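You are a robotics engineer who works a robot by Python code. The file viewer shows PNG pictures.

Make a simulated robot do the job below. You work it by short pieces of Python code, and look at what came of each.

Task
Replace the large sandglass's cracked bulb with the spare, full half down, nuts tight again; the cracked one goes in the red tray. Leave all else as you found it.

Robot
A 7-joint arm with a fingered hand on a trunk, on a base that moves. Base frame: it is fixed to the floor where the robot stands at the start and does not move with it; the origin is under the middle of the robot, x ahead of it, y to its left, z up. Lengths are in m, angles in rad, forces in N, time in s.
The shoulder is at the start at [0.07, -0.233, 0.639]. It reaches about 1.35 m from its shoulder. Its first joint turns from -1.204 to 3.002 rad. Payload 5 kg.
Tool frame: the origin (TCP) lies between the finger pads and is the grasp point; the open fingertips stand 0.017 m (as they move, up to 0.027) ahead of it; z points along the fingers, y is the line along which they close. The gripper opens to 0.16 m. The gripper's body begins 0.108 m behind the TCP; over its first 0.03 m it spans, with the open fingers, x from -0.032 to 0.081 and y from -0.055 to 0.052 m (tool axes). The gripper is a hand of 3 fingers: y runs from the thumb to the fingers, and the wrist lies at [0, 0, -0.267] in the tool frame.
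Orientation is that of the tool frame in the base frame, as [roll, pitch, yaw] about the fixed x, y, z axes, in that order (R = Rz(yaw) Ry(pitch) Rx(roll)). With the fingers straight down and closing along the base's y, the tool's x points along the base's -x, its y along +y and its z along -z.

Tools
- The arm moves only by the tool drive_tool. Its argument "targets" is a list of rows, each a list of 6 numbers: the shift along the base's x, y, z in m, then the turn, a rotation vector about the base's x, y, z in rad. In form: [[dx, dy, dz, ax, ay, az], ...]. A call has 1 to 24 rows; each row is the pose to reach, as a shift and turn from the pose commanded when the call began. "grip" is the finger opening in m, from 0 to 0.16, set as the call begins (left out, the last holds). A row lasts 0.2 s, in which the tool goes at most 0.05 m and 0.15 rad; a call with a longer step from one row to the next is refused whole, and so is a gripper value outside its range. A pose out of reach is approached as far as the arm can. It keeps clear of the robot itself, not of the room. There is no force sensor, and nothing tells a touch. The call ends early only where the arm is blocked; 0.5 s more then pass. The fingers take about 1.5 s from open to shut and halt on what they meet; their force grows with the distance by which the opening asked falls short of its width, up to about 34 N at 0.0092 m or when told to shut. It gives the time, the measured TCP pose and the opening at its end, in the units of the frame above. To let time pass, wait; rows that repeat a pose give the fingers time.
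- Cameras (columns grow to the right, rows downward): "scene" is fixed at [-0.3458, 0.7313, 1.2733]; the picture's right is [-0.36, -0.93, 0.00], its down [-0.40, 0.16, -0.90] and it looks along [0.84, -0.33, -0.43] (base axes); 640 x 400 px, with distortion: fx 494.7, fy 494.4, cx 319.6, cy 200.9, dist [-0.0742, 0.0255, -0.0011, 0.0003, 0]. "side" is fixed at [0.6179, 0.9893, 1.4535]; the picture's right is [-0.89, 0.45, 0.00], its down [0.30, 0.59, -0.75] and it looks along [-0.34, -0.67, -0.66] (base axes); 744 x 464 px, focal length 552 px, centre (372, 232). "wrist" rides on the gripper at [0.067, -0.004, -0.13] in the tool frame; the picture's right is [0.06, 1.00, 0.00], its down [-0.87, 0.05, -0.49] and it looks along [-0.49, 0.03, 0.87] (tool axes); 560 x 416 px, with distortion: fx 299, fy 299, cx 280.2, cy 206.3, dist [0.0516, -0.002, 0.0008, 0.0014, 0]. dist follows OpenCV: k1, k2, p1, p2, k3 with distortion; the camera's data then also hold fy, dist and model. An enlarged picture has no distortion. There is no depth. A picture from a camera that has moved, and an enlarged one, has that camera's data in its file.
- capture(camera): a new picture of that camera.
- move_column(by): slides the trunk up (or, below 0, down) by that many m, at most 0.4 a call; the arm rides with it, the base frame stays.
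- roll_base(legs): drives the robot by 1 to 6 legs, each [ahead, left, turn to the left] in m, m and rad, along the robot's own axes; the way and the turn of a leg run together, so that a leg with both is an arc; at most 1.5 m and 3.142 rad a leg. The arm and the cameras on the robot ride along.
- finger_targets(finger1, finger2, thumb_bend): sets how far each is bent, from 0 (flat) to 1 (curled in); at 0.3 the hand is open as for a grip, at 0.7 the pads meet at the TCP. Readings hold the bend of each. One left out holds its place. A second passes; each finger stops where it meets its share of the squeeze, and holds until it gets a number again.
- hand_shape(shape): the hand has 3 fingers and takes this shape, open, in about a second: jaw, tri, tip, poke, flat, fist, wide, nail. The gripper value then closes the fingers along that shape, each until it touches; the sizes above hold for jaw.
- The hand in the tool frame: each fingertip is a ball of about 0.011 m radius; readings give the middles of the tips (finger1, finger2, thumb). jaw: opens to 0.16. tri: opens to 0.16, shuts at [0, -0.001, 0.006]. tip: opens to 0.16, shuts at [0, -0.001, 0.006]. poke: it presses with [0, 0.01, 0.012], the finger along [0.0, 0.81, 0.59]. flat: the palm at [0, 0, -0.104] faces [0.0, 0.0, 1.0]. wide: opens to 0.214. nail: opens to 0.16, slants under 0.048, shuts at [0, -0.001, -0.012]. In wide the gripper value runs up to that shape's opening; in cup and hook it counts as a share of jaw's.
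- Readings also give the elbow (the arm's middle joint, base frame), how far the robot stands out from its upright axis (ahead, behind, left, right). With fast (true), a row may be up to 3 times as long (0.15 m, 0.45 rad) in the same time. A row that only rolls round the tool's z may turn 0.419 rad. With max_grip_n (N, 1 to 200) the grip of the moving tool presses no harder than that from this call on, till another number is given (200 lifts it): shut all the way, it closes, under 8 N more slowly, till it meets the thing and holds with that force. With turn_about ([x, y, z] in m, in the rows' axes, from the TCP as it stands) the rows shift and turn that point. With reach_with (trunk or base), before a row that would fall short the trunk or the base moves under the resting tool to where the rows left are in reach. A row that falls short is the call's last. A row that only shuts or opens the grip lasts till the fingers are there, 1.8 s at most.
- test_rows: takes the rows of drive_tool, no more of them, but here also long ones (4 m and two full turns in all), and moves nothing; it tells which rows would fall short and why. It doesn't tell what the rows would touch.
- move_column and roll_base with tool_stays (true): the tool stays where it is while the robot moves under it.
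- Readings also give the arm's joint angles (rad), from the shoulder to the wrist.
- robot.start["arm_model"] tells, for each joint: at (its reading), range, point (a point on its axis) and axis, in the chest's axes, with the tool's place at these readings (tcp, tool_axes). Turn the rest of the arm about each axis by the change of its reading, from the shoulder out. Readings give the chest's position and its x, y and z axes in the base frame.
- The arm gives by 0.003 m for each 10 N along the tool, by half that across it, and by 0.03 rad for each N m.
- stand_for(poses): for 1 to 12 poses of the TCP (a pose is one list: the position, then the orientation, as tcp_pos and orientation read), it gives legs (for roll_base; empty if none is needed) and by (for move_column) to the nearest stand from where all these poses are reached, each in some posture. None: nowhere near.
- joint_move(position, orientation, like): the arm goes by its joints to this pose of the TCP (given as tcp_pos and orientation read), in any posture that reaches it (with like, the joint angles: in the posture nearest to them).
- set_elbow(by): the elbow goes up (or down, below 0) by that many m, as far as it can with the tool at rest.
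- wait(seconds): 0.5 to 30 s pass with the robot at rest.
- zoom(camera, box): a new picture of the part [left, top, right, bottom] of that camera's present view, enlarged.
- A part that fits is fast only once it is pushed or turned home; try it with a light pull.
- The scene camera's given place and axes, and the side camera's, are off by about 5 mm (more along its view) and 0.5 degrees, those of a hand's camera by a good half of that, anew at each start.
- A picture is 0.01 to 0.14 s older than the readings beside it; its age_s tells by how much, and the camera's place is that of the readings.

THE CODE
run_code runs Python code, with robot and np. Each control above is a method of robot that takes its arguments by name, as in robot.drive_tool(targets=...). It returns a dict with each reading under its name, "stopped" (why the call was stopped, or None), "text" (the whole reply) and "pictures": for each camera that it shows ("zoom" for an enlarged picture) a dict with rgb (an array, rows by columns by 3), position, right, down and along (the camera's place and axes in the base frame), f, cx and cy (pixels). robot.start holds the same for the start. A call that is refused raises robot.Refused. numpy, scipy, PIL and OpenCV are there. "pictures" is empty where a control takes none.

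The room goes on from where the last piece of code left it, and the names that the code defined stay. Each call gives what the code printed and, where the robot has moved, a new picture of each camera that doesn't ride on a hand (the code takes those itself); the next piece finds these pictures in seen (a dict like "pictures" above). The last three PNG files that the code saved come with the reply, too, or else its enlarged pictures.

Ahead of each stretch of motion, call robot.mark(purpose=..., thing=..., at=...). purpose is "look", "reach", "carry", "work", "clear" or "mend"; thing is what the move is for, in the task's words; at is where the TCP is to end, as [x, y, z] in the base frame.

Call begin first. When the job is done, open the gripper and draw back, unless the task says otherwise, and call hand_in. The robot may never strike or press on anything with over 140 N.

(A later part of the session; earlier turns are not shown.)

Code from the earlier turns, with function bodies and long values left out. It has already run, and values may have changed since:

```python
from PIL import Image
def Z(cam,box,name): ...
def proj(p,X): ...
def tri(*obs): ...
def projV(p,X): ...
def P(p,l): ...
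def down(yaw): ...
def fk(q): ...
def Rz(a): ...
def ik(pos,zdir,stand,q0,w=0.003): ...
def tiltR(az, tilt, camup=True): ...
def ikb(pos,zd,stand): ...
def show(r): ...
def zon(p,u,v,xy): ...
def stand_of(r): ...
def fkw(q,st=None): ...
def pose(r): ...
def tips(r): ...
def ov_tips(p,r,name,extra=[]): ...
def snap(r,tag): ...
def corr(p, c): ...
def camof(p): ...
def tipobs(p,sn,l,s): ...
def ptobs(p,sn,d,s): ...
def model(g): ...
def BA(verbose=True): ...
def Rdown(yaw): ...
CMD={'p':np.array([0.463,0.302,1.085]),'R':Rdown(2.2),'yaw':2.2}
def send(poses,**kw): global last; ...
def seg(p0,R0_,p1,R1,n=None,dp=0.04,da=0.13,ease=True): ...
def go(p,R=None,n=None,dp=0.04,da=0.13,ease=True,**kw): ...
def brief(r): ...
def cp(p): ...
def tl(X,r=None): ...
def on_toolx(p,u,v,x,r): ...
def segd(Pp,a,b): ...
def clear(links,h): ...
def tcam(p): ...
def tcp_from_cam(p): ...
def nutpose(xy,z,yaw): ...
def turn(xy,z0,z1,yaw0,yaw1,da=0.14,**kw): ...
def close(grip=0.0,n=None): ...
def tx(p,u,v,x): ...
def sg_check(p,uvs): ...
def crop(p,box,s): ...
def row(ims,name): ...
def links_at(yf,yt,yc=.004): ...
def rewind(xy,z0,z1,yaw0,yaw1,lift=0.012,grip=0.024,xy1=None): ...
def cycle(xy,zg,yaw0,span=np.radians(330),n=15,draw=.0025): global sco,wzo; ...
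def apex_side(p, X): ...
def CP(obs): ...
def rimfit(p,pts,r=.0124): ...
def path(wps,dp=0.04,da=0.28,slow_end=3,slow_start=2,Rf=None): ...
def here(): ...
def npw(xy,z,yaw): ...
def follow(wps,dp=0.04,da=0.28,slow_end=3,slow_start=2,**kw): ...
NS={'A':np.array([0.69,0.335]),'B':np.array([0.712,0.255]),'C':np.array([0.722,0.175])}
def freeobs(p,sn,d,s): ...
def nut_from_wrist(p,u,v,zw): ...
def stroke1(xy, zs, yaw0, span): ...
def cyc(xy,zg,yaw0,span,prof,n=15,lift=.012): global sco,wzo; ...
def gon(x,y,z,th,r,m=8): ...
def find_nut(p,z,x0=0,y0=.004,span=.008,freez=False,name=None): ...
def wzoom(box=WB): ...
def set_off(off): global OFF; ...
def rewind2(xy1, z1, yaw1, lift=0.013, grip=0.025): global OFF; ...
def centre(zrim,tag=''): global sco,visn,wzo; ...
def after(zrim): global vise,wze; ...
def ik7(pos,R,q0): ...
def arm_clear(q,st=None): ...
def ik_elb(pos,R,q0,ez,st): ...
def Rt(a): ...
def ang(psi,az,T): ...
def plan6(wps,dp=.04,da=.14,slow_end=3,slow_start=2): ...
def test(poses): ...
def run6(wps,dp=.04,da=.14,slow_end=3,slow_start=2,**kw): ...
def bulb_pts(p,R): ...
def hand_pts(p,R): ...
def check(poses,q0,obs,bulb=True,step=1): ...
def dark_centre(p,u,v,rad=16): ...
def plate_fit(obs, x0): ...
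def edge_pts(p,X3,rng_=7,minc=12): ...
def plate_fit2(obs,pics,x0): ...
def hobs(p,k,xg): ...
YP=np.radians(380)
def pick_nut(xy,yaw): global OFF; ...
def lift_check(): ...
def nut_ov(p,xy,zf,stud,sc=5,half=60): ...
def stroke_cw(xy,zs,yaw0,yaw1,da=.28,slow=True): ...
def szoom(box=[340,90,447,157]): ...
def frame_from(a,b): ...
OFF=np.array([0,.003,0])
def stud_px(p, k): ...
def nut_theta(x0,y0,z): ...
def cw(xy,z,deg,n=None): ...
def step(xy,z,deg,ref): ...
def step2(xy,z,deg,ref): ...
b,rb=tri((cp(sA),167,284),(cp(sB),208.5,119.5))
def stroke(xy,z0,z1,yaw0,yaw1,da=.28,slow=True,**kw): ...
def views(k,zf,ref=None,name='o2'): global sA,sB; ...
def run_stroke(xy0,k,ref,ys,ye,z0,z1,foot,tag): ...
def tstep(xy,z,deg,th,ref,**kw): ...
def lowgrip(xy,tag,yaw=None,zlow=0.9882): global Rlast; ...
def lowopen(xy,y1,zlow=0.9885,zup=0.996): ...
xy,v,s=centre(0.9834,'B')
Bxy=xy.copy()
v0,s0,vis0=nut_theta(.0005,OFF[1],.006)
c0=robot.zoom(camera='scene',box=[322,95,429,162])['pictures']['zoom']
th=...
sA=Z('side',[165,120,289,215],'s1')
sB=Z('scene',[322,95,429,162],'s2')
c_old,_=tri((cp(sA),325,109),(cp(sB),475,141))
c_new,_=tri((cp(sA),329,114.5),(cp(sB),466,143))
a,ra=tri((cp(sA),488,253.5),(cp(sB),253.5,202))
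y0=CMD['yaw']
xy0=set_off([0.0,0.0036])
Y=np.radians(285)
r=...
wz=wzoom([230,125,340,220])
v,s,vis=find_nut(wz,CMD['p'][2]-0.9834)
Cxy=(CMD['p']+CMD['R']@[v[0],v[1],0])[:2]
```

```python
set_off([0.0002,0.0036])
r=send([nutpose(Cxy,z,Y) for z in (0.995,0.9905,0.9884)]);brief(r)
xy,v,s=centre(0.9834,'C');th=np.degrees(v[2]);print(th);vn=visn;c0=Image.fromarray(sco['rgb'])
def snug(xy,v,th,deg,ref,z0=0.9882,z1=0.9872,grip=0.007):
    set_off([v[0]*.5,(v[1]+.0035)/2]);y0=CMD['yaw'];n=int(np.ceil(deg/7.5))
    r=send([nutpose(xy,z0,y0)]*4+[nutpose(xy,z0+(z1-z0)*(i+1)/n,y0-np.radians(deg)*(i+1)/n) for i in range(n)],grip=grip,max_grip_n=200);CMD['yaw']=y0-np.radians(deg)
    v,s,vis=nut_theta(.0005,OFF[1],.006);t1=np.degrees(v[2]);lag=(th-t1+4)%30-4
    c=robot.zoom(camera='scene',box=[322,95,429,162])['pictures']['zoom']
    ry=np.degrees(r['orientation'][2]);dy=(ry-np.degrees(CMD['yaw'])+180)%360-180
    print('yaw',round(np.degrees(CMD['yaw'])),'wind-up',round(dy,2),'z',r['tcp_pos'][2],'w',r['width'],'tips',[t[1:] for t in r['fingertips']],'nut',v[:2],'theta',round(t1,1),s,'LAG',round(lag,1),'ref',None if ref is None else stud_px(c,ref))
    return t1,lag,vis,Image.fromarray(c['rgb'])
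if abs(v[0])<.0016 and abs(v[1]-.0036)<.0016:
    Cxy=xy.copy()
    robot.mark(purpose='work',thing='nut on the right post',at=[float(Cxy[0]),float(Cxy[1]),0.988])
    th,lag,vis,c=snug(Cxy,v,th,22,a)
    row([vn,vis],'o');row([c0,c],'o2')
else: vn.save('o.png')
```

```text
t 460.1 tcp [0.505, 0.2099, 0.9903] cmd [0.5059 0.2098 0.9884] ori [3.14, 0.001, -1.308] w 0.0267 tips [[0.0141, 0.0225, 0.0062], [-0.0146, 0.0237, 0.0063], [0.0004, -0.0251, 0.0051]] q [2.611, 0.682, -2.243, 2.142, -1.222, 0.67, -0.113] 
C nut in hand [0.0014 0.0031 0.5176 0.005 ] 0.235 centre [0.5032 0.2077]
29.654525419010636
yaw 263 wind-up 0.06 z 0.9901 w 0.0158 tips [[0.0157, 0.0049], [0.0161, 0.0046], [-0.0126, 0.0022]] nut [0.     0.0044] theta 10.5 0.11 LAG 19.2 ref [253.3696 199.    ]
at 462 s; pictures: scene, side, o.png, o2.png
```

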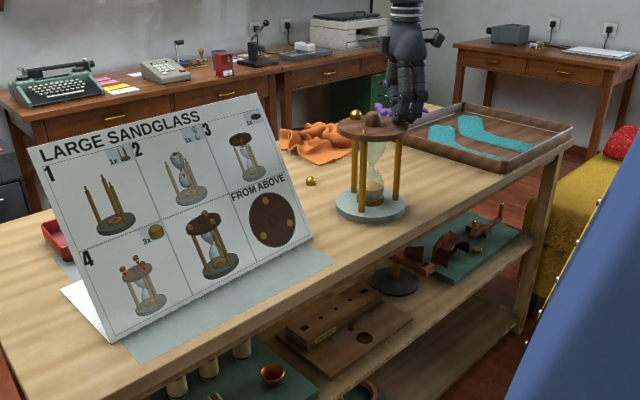

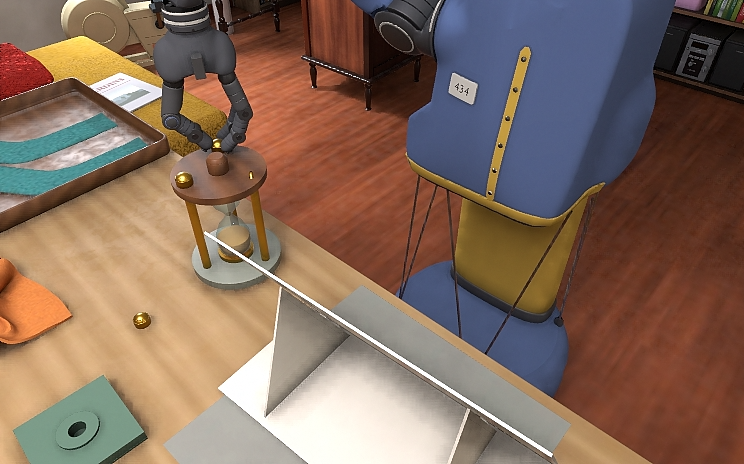

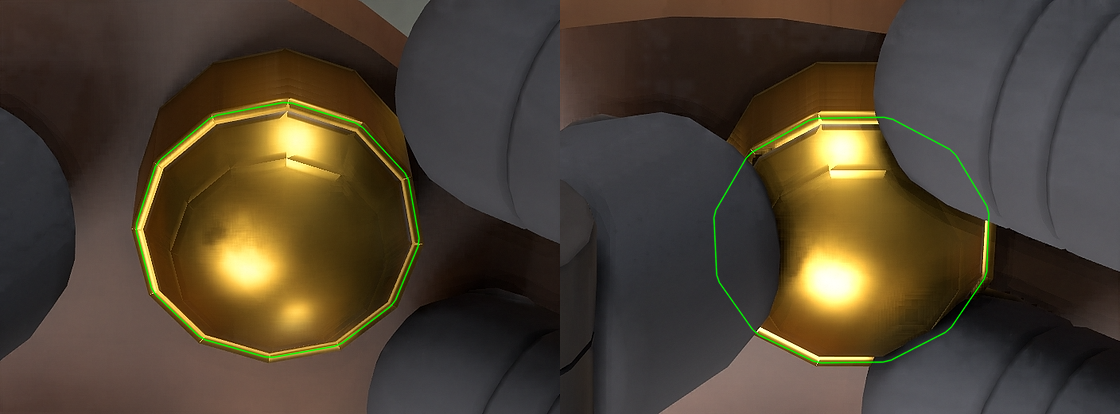

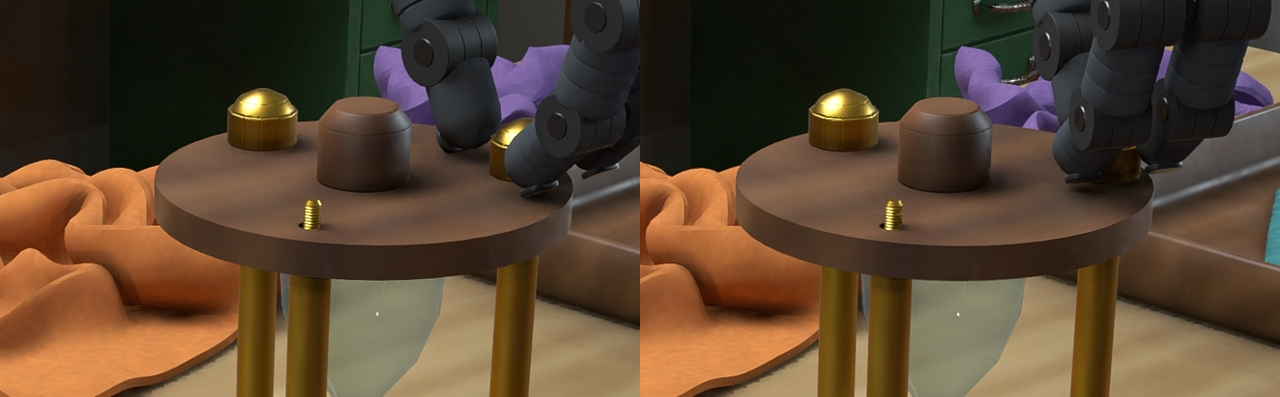

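```python
na=NS['A']
robot.mark(purpose='reach',thing='third nut',at=[float(na[0]),float(na[1]),0.7972])
y0=CMD['yaw'];xy0=set_off([0.0,0.0036])
send([nutpose(xy0,0.9908,y0),nutpose(xy0,0.992,y0),nutpose(xy0,0.998,y0)],grip=0.026)
p=CMD['p'].copy();set_off([0,0.003])
r=follow([[p[0]+.004,p[1],1.025,y0+.05],[0.58,0.245,1.045,np.radians(300)],[0.675,0.305,0.995,np.radians(348)],npw(na,0.89,np.radians(376)),npw(na,0.822,YP)],slow_start=1)
brief(r)
wz=wzoom([220,115,350,215]);v,s,vis=find_nut(wz,CMD['p'][2]-0.7912);print(v,s)
xyn=(CMD['p']+CMD['R']@[v[0],v[1],0])[:2];print(xyn)
sA=Z('side',[165,120,289,215],'s1');sB=Z('scene',[322,95,429,162],'s2');print(proj(cp(sA),a),proj(cp(sB),a))
vis.save('o.png')
```

```text
t 466.0 tcp [0.6901, 0.3366, 0.8222] cmd [0.689  0.3378 0.822 ] ori [-3.141, -0.002, 0.352] w 0.0263 tips [[0.0152, 0.0226, 0.0058], [-0.0143, 0.0233, 0.0059], [-0.0003, -0.0251, 0.0049]] q [2.169, 0.48, -2.238, 1.684, -1.154, 0.473, -1.955] 
[0.0015 0.0013 0.3603 0.0308] 0.15
[0.6908 0.3371]
[488.1965 254.156 ] [253.8386 201.4635]
at 466 s; pictures: scene, side, s1.png, s2.png, o.png
```

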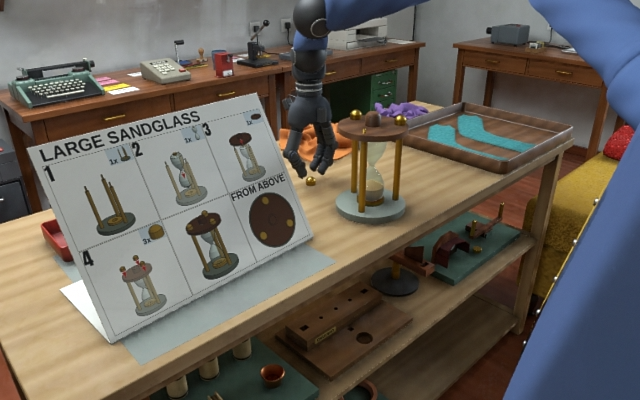

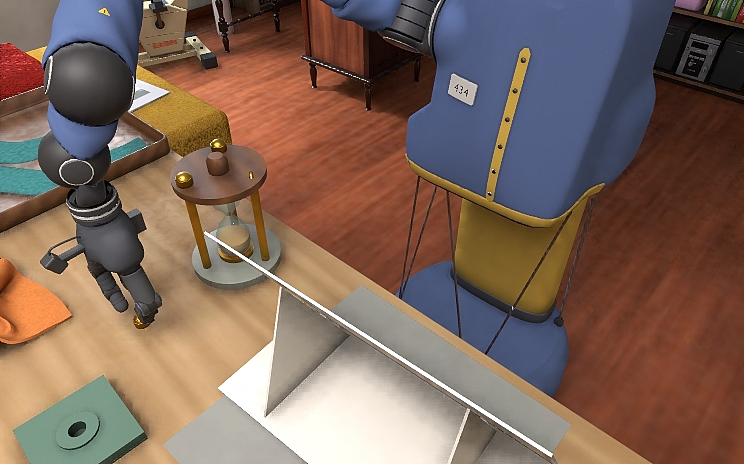

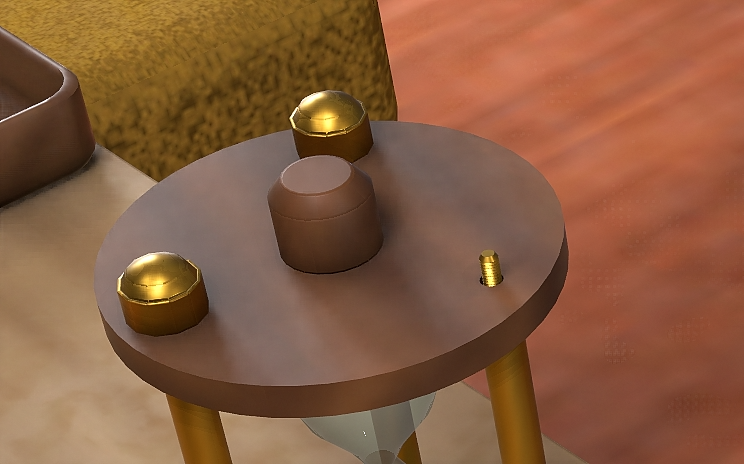

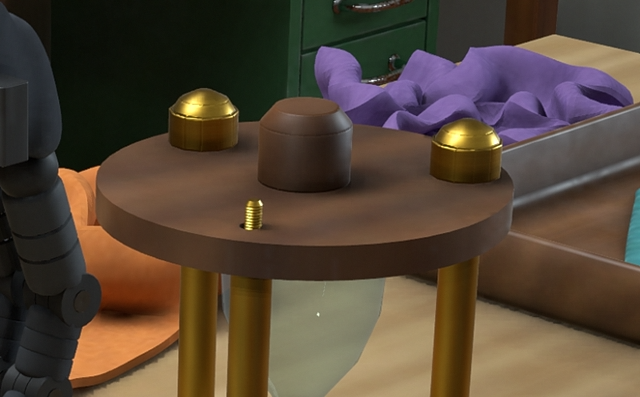

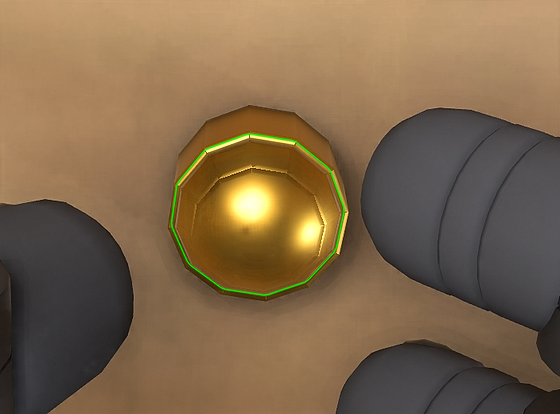

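```python
set_off([-0.0003,0.003])
send([nutpose(xyn,z,YP) for z in (0.812,0.803,0.7985,0.7972)])
r=send([(CMD['p'],CMD['R'])]*3,grip=0.0,max_grip_n=13);brief(r)
wz=wzoom();v,s,vis=find_nut(wz,.005,span=.004);print(v,s)
if .0105<r['width']<.0145 and abs(v[0])<.003:
    robot.mark(purpose='carry',thing='third nut',at=[float(a[0]),float(a[1]),0.9912])
    ok,v,vb=lift_check();print(ok)
    v,s,vb=find_nut(wzoom(),.005,x0=v[0],y0=v[1],span=.002);print(v,s)
    row([vis,vb],'o')
else: vis.save('o.png')
```

```text
t 468.2 tcp [0.6895, 0.3395, 0.799] cmd [0.6901 0.34   0.7972] ori [-3.139, -0.004, 0.35] w 0.0137 tips [[0.0148, 0.0165, 0.0062], [-0.0151, 0.0172, 0.0064], [0.0003, -0.0174, 0.0051]] q [2.136, 0.48, -2.238, 1.684, -1.134, 0.443, -1.946] 
[0.0007 0.0021 0.3642 0.005 ] 0.105
t 469.3 tcp [0.6896, 0.3399, 0.8152] cmd [0.6901 0.34   0.8152] ori [-3.141, -0.002, 0.35] w 0.013 tips [[0.0149, 0.0154, 0.0064], [-0.0153, 0.0159, 0.0058], [0.0002, -0.0177, 0.004]] q [2.155, 0.48, -2.232, 1.681, -1.152, 0.463, -1.953] 
held [0.0001 0.0025 0.3686 0.006 ] 0.077
True
[0.0006 0.0025 0.3688 0.005 ] 0.094
at 469 s; pictures: scene, side, o.png
```

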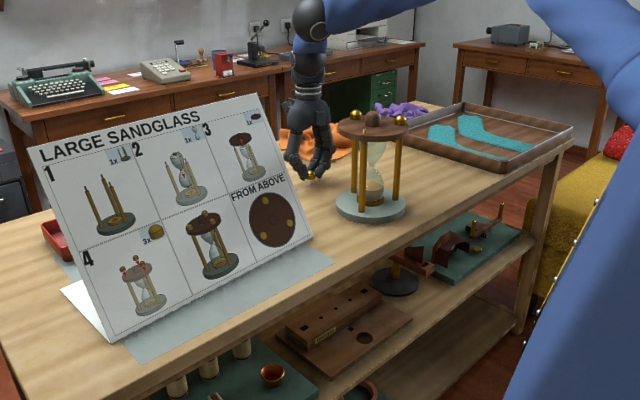

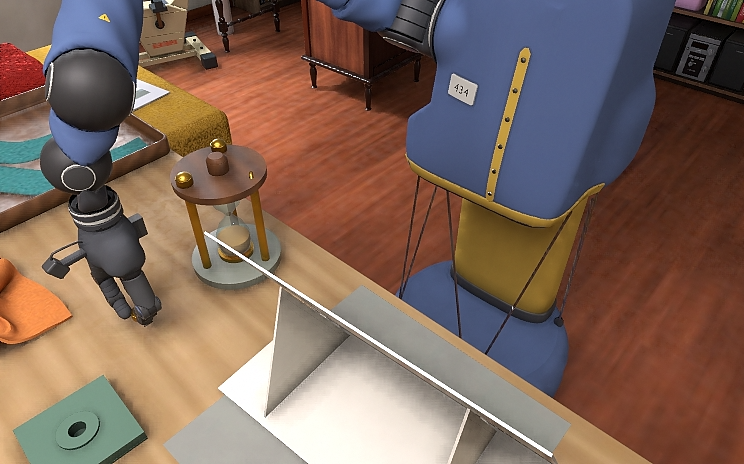

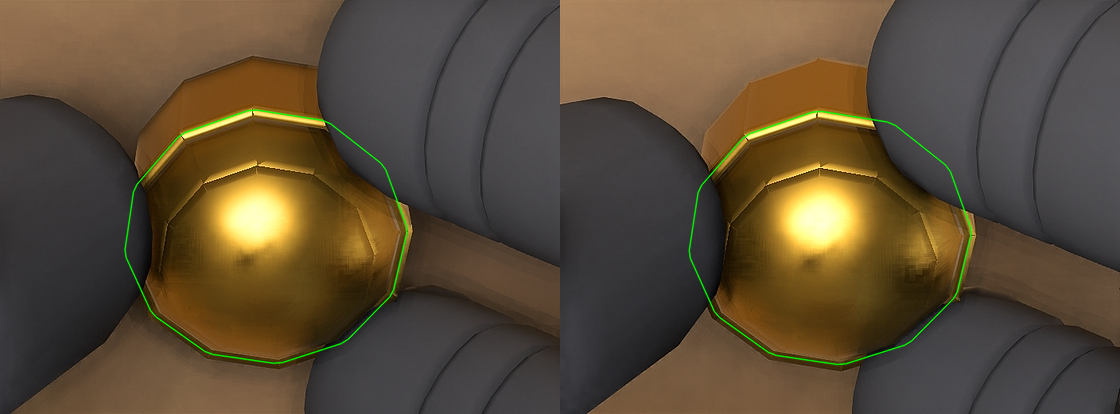

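```python
print('board corner',tri((cp(seen['side']),207,234),(cp(seen['scene']),258,94)))
set_off([0.0005,0.0026]);YAs=np.radians(455)
Axy=a[:2]+[0.0008,0.0018]
r=follow([[0.685,0.335,0.90,np.radians(390)],[0.66,0.325,0.995,np.radians(406)],[0.58,0.315,1.04,np.radians(428)],[0.515,0.308,1.037,np.radians(446)],npw(Axy+[.003,0],1.021,np.radians(454)),npw(Axy,1.004,YAs)],slow_start=1)
brief(r)
wz=wzoom();v,s,vis=find_nut(wz,.005,x0=OFF[0],y0=OFF[1],span=.003);print(v,s,np.degrees(v[2]))
sA=robot.zoom(camera='side',box=[185,120,309,215])['pictures']['zoom'];sB=robot.zoom(camera='scene',box=[312,85,419,152])['pictures']['zoom']
zf=1.004-.005-.0112
row([nut_ov(sA,a[:2],zf,a),nut_ov(sB,a[:2],zf,a)],'o2');vis.save('o.png')
```

```text
board corner (array([0.5761, 0.485 , 1.0424]), [0.0013, 0.0013])
t 472.4 tcp [0.4741, 0.3029, 1.0048] cmd [0.4749 0.3027 1.004 ] ori [-3.141, -0.001, 1.659] w 0.0129 tips [[0.0149, 0.0154, 0.0064], [-0.0153, 0.0159, 0.0058], [0.0002, -0.0177, 0.004]] q [2.569, 0.531, -2.154, 2.091, -1.148, 0.716, -2.927] 
[0.0006 0.0025 0.3567 0.005 ] 0.106 20.435267270977896
at 472 s; pictures: scene, side, o2.png, o.png
```

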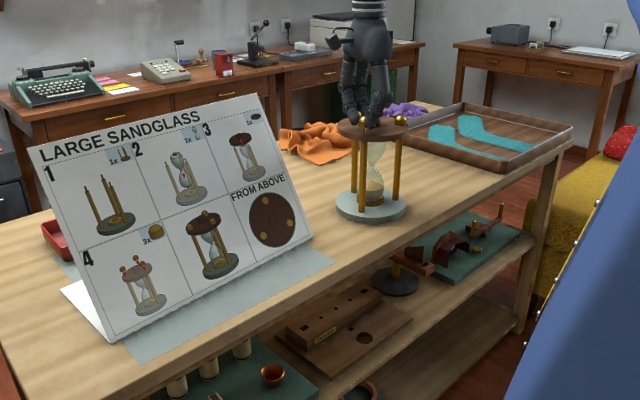

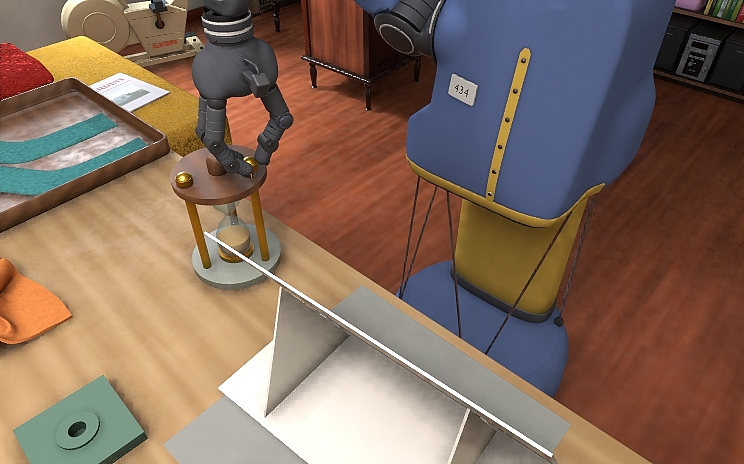

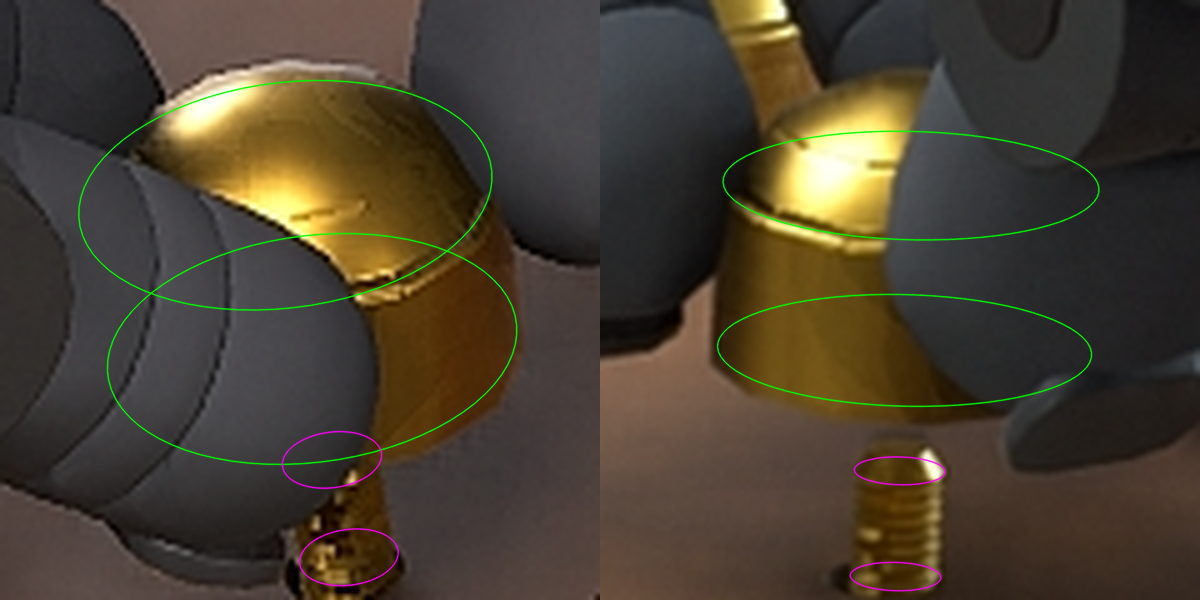

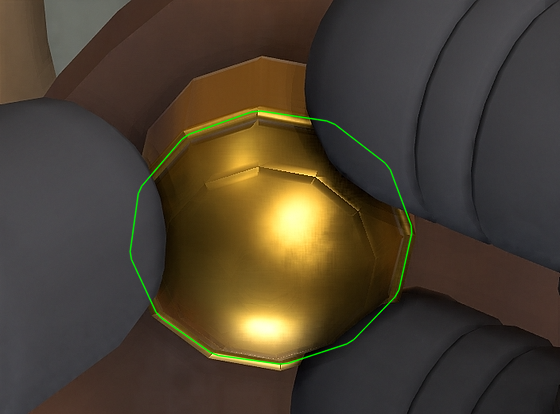

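```python
Axy=Axy+[0.00045,-0.00055]
r=send([nutpose(Axy,z,YAs) for z in (1.001,0.997,0.9937,0.9917)]);brief(r)
wz=wzoom();v,s,vis=find_nut(wz,.005,x0=OFF[0],y0=OFF[1],span=.003);print(v,s,np.degrees(v[2]));thA0=np.degrees(v[2])
sA=robot.zoom(camera='side',box=[185,120,309,215])['pictures']['zoom'];sB=robot.zoom(camera='scene',box=[312,85,419,152])['pictures']['zoom']
zf=.9764
row([nut_ov(sA,a[:2],zf,a),nut_ov(sB,a[:2],zf,a)],'o2');vis.save('o.png')
```

```text
t 473.3 tcp [0.4747, 0.3029, 0.9928] cmd [0.4753 0.3021 0.9917] ori [-3.141, -0.003, 1.658] w 0.0126 tips [[0.0149, 0.0154, 0.0064], [-0.0153, 0.0159, 0.0058], [0.0011, -0.0174, 0.0037]] q [2.553, 0.534, -2.155, 2.101, -1.14, 0.695, -2.918] 
[0.0005 0.0027 0.4249 0.005 ] 0.105 24.347746322807936
at 473 s; pictures: scene, side, o2.png, o.png
```

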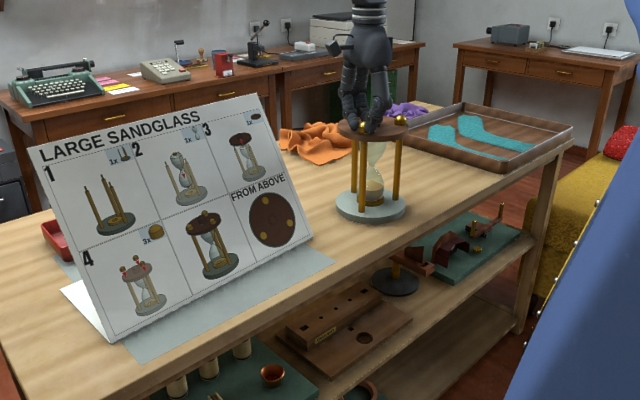

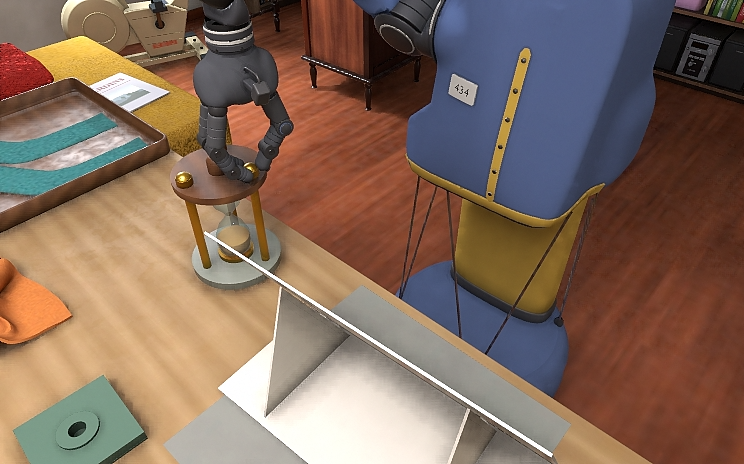

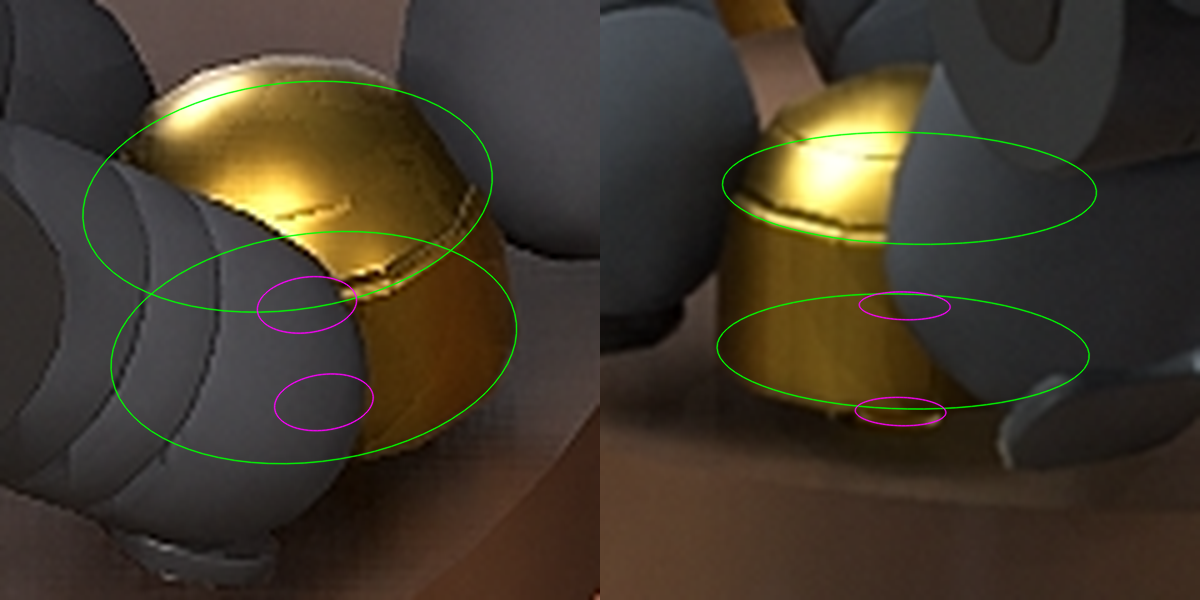

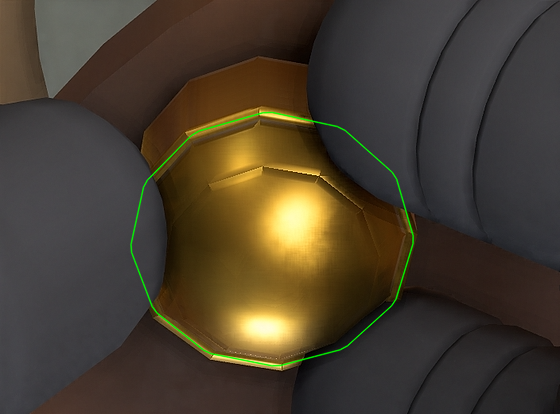

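```python
robot.mark(purpose='work',thing='third nut',at=[float(Axy[0]),float(Axy[1]),0.9915])
YAe=np.radians(122);thA0=20.8
set_off([0.0005,0.0031])
r=stroke(Axy,0.9917,0.9913,YAs,YAe,grip=0.008,max_grip_n=200);brief(r)
totA=333
xy,v,s=after(.9868);print(np.degrees(v[2]))
o=views(a,.9755)
row(o,'o2');row([vise,Image.fromarray(sB['rgb'])],'o')
```

```text
t 478.3 tcp [0.4742, 0.2993, 0.9926] cmd [0.4755 0.3008 0.9913] ori [-3.139, -0.002, 2.124] w 0.0126 tips [[0.0149, 0.0154, 0.0064], [-0.0153, 0.0159, 0.0058], [0.0011, -0.0174, 0.0037]] q [2.456, 0.583, -2.018, 2.096, -1.278, 0.66, 2.873] 
  after: nut in hand [0.0014 0.0031 0.3523 0.0045] 0.091 [0.4774 0.3036]
20.18808274080232
at 478 s; pictures: scene, side, o2.png, o.png
```

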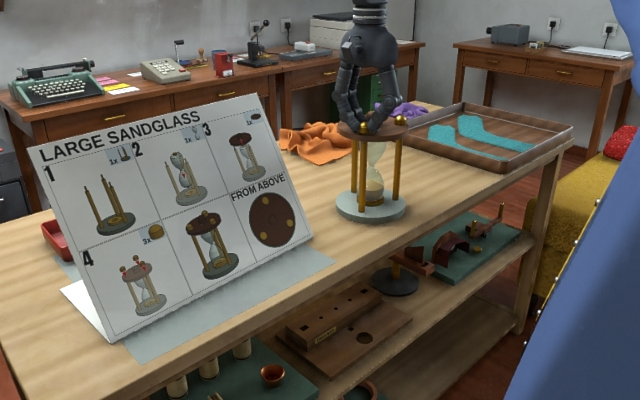

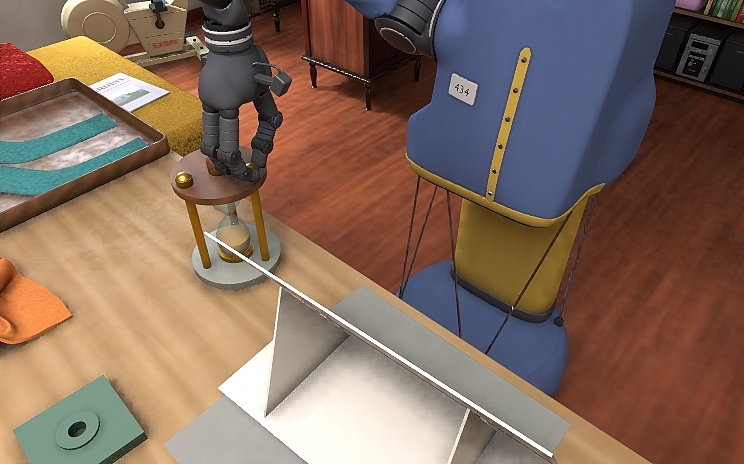

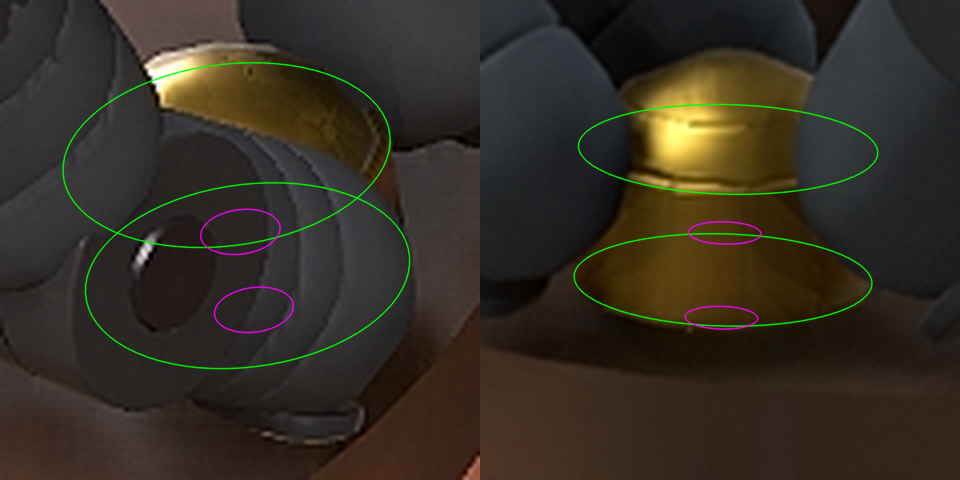

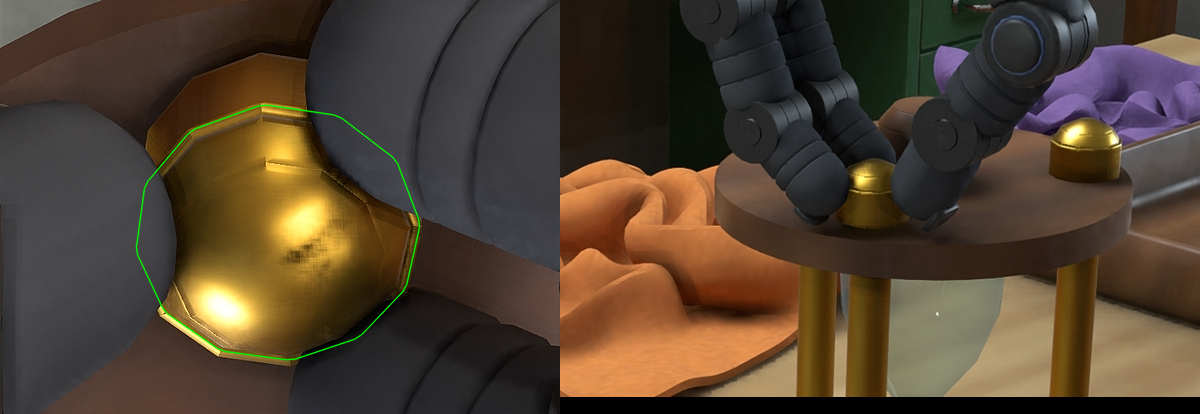

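```python
res=run_stroke((Axy+xy)/2,a,None,YAs,YAe,0.9915,0.9908,.0033,'A2')
if res:
    Axy=res[0];totA+=333;row(res[2],'o2');row(res[1]+[Image.fromarray(sB['rgb'])],'o');Image.fromarray(sco['rgb']).save('o3.png')
```

```text
A2 nut in hand [0.0014 0.0037 0.4227 0.0048] 0.228 centre [0.4775 0.3046]
t 490.4 tcp [0.4749, 0.3011, 0.9938] cmd [0.4749 0.3021 0.9908] ori [-3.137, 0.0, 2.134] w 0.0151 tips [[0.0152, 0.0149, 0.0048], [-0.0156, 0.0149, 0.005], [0.0001, -0.017, 0.0028]] q [2.487, 0.564, -2.065, 2.091, -1.237, 0.675, 2.866] 
  after: nut in hand [0.0016 0.0021 0.1119 0.005 ] 0.083 [0.4758 0.3045]
  theta 24.2 -> 6.4
at 490 s; pictures: scene, side, o2.png, o.png, o3.png
```

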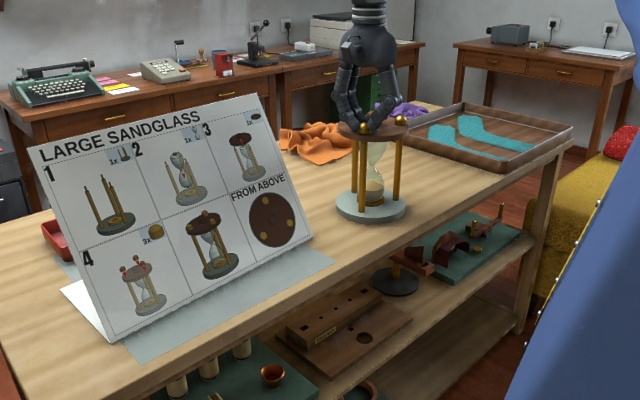

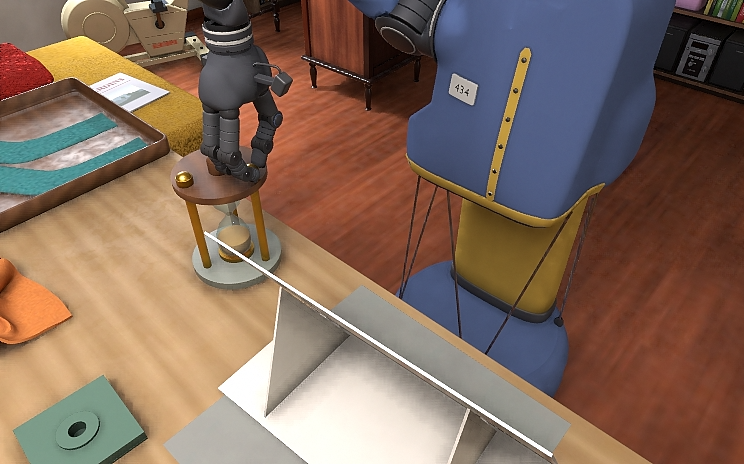

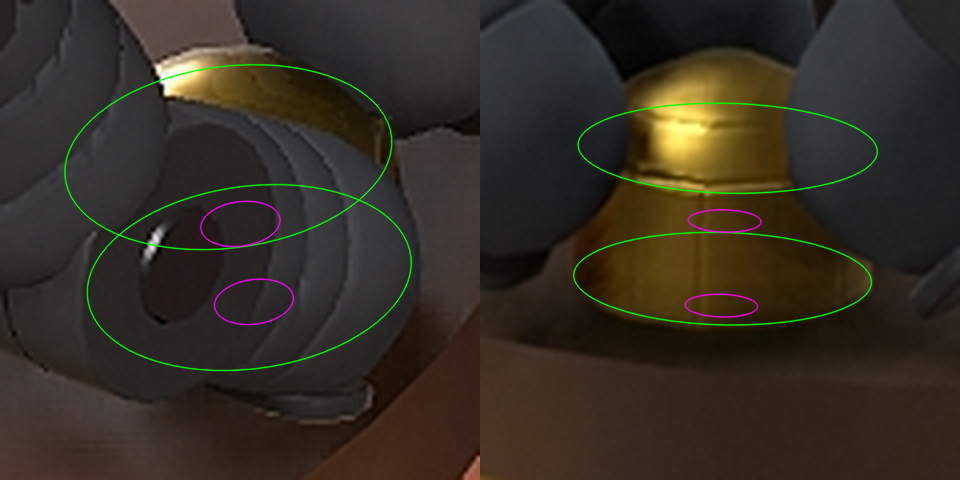

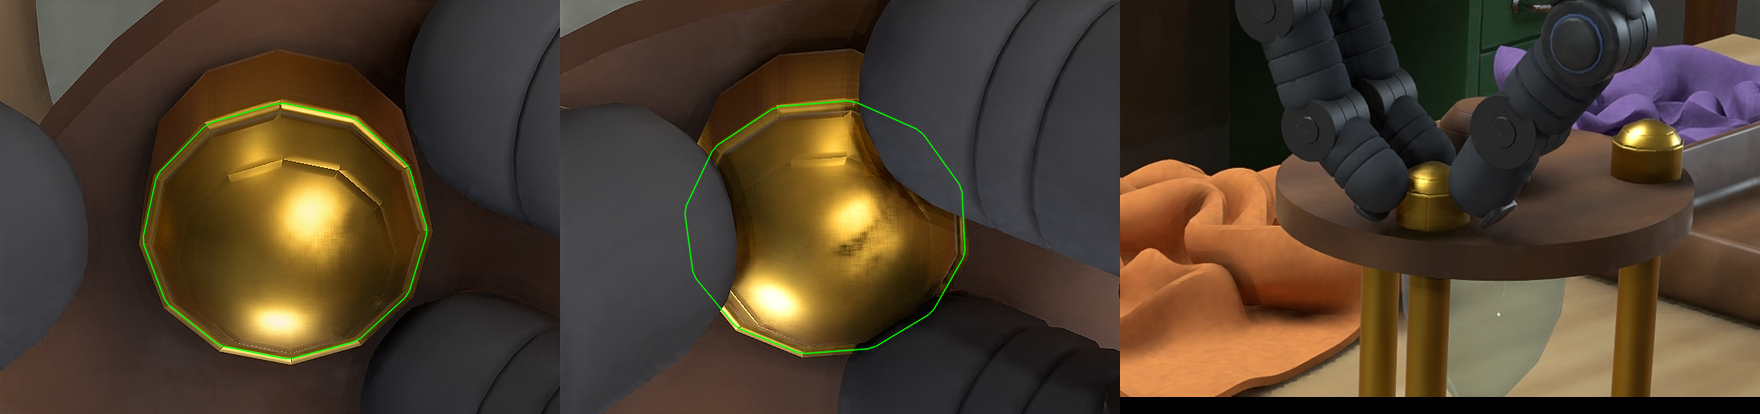

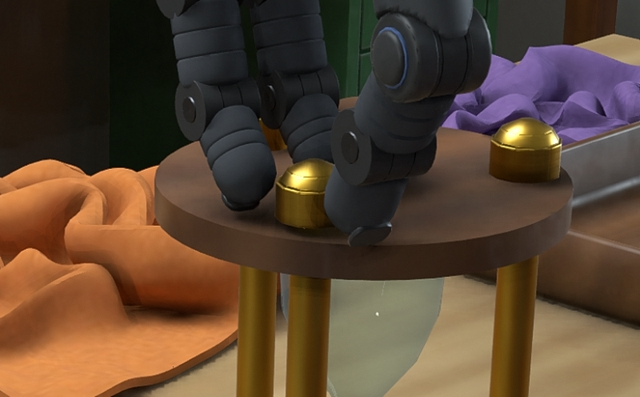

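```python
res=run_stroke(Axy,a,None,YAs,YAe,0.9908,0.9904,.0024,'A3')
if res and not res[3]['stopped']:
    Axy=res[0];totA+=333;o3=res[2];v3=res[1]
    res=run_stroke(Axy,a,None,YAs,YAe,0.9904,0.9900,.0015,'A4')
    if res:
        Axy=res[0];totA+=333
        row(o3+res[2],'o2');row(v3+res[1],'o');Image.fromarray(sB['rgb']).save('o3.png')
print(totA)
```

```text
A3 nut in hand [-0.0009  0.0038  0.1708  0.005 ] 0.228 centre [0.4768 0.3037]
t 502.2 tcp [0.4731, 0.3032, 0.9954] cmd [0.4735 0.3022 0.9904] ori [-3.141, -0.007, 2.136] w 0.0141 tips [[0.0147, 0.0117, 0.0042], [-0.0152, 0.0178, 0.0049], [0.0005, -0.0157, 0.0038]] q [2.454, 0.581, -2.014, 2.096, -1.274, 0.661, 2.868] 
  after: nut in hand [0.0009 0.0028 0.1647 0.0055] 0.081 [0.4754 0.3044]
  theta 9.8 -> 9.4
A4 nut in hand [0.0015 0.0027 0.3795 0.0055] 0.232 centre [0.475  0.3055]
t 514.2 tcp [0.473, 0.3031, 0.9928] cmd [0.4728 0.3032 0.99  ] ori [3.138, 0.001, 2.124] w 0.0132 tips [[0.0137, 0.0147, 0.0066], [-0.0151, 0.0148, 0.0057], [0.0007, -0.017, 0.0043]] q [2.473, 0.571, -2.039, 2.098, -1.257, 0.663, 2.883] 
  after: nut in hand [0.0017 0.0027 0.3034 0.006 ] 0.088 [0.4742 0.3061]
  theta 21.7 -> 17.4
1332
at 514 s; pictures: scene, side, o2.png, o3.png
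```

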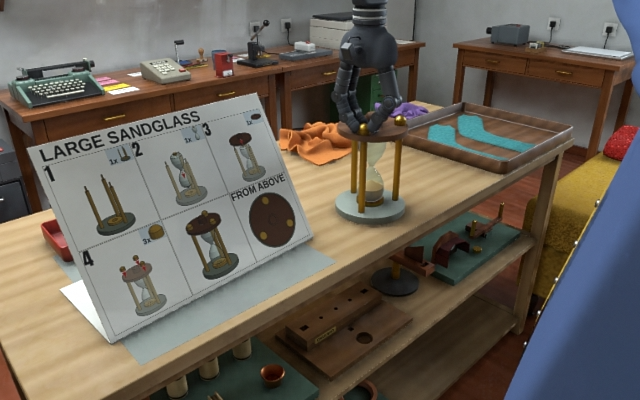

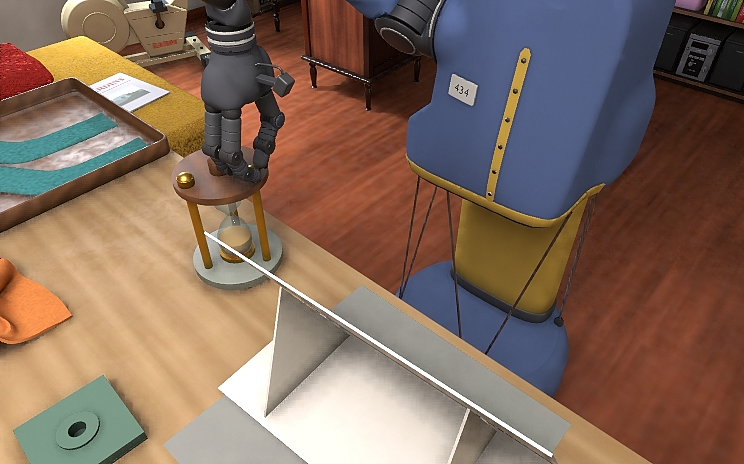

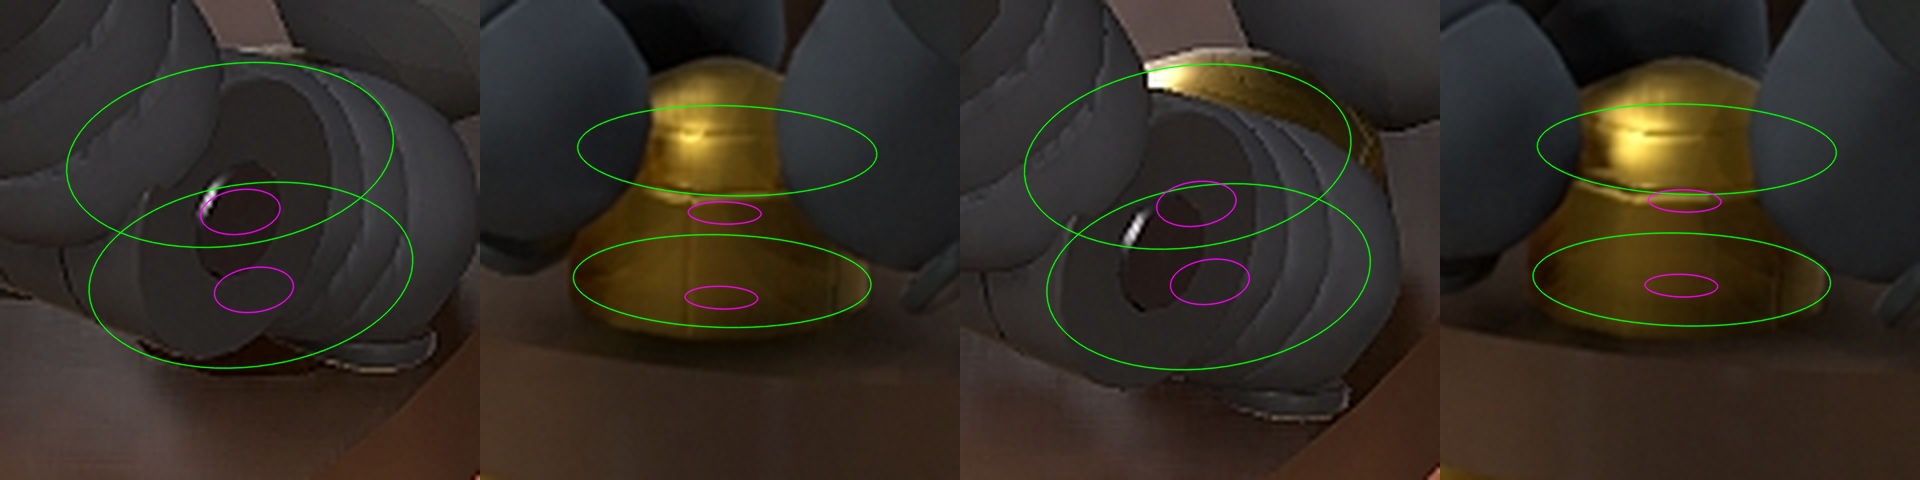

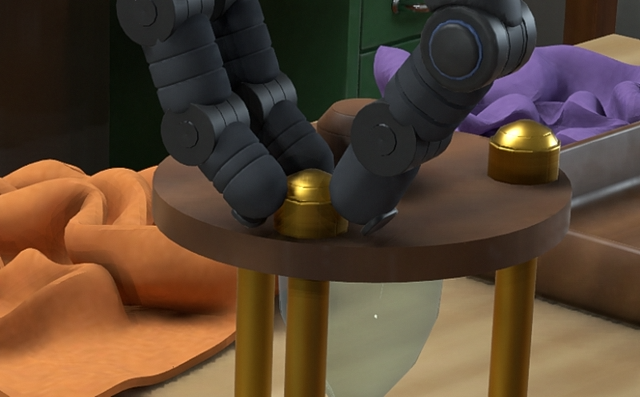

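```python
res=run_stroke(Axy,a,None,np.radians(300),np.radians(176),0.9900,0.9897,.0005,'A5')
if res:
    Axy=res[0];totA+=124;row(res[2],'o2');row(res[1]+[Image.fromarray(sB['rgb'])],'o');print(Axy,totA)
```

```text
A5 nut in hand [0.002  0.0033 0.2791 0.0061] 0.255 centre [0.4759 0.3043]
t 522.0 tcp [0.4771, 0.302, 0.9908] cmd [0.4767 0.3008 0.9897] ori [3.139, -0.001, 3.07] w 0.0128 tips [[0.0144, 0.0174, 0.0064], [-0.0152, 0.0148, 0.0053], [-0.0002, -0.0158, 0.0045]] q [2.484, 0.572, -2.063, 2.098, -1.237, 0.665, 1.932] 
  after: nut in hand [0.0018 0.0035 0.3036 0.0061] 0.146 [0.4751 0.3044]
  theta 16.0 -> 17.4
[0.4755 0.3043] 1456
at 522 s; pictures: scene, side, o2.png, o.png
```

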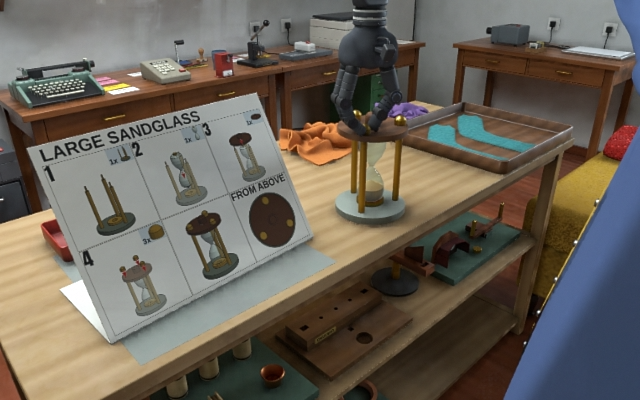

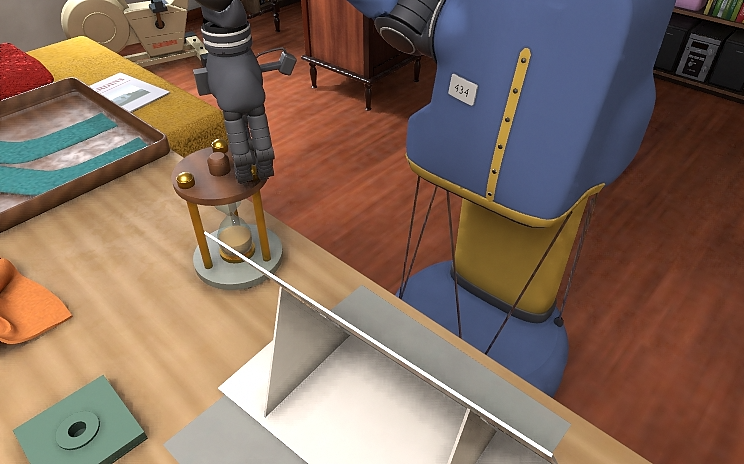

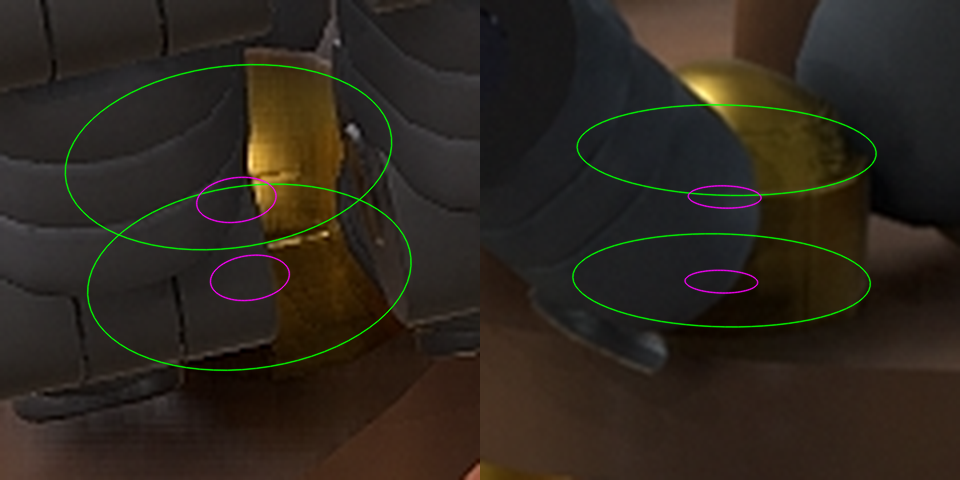

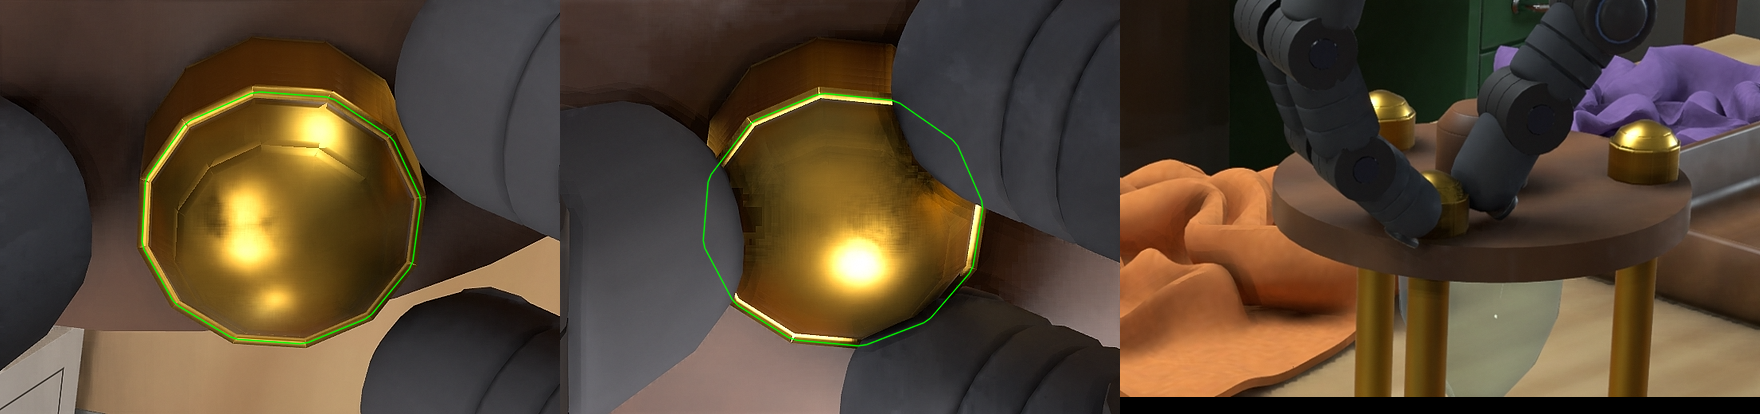

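```python
th=17.4;ims=[];cs=[]
for d in (20,17,17):
    th,lag,vis,c=tstep(Axy,0.9893,d,th,None);totA+=d-lag;ims.append(vis);cs.append(c)
    if lag>3.5:break
print(totA);row(ims,'o');row(cs,'o2')
```

```text
yaw 156 wind-up 0.02 z 0.9906 w 0.0133 tips [[0.0174, 0.0064], [0.0161, 0.0057], [-0.0158, 0.0045]] nut [0.0016 0.0034] theta 17.3 0.125 LAG 0.1 ref None
yaw 139 wind-up -0.06 z 0.9908 w 0.0129 tips [[0.0174, 0.0064], [0.0142, 0.0059], [-0.0158, 0.0045]] nut [0.002  0.0033] theta 15.5 0.1 LAG 1.8 ref None
yaw 122 wind-up 0.27 z 0.9908 w 0.0135 tips [[0.0174, 0.0064], [0.0142, 0.0059], [-0.0158, 0.0045]] nut [0.002  0.0034] theta 13.2 0.101 LAG 2.3 ref None
1505.7772859701086
at 525 s; pictures: scene, side, o.png, o2.png
```

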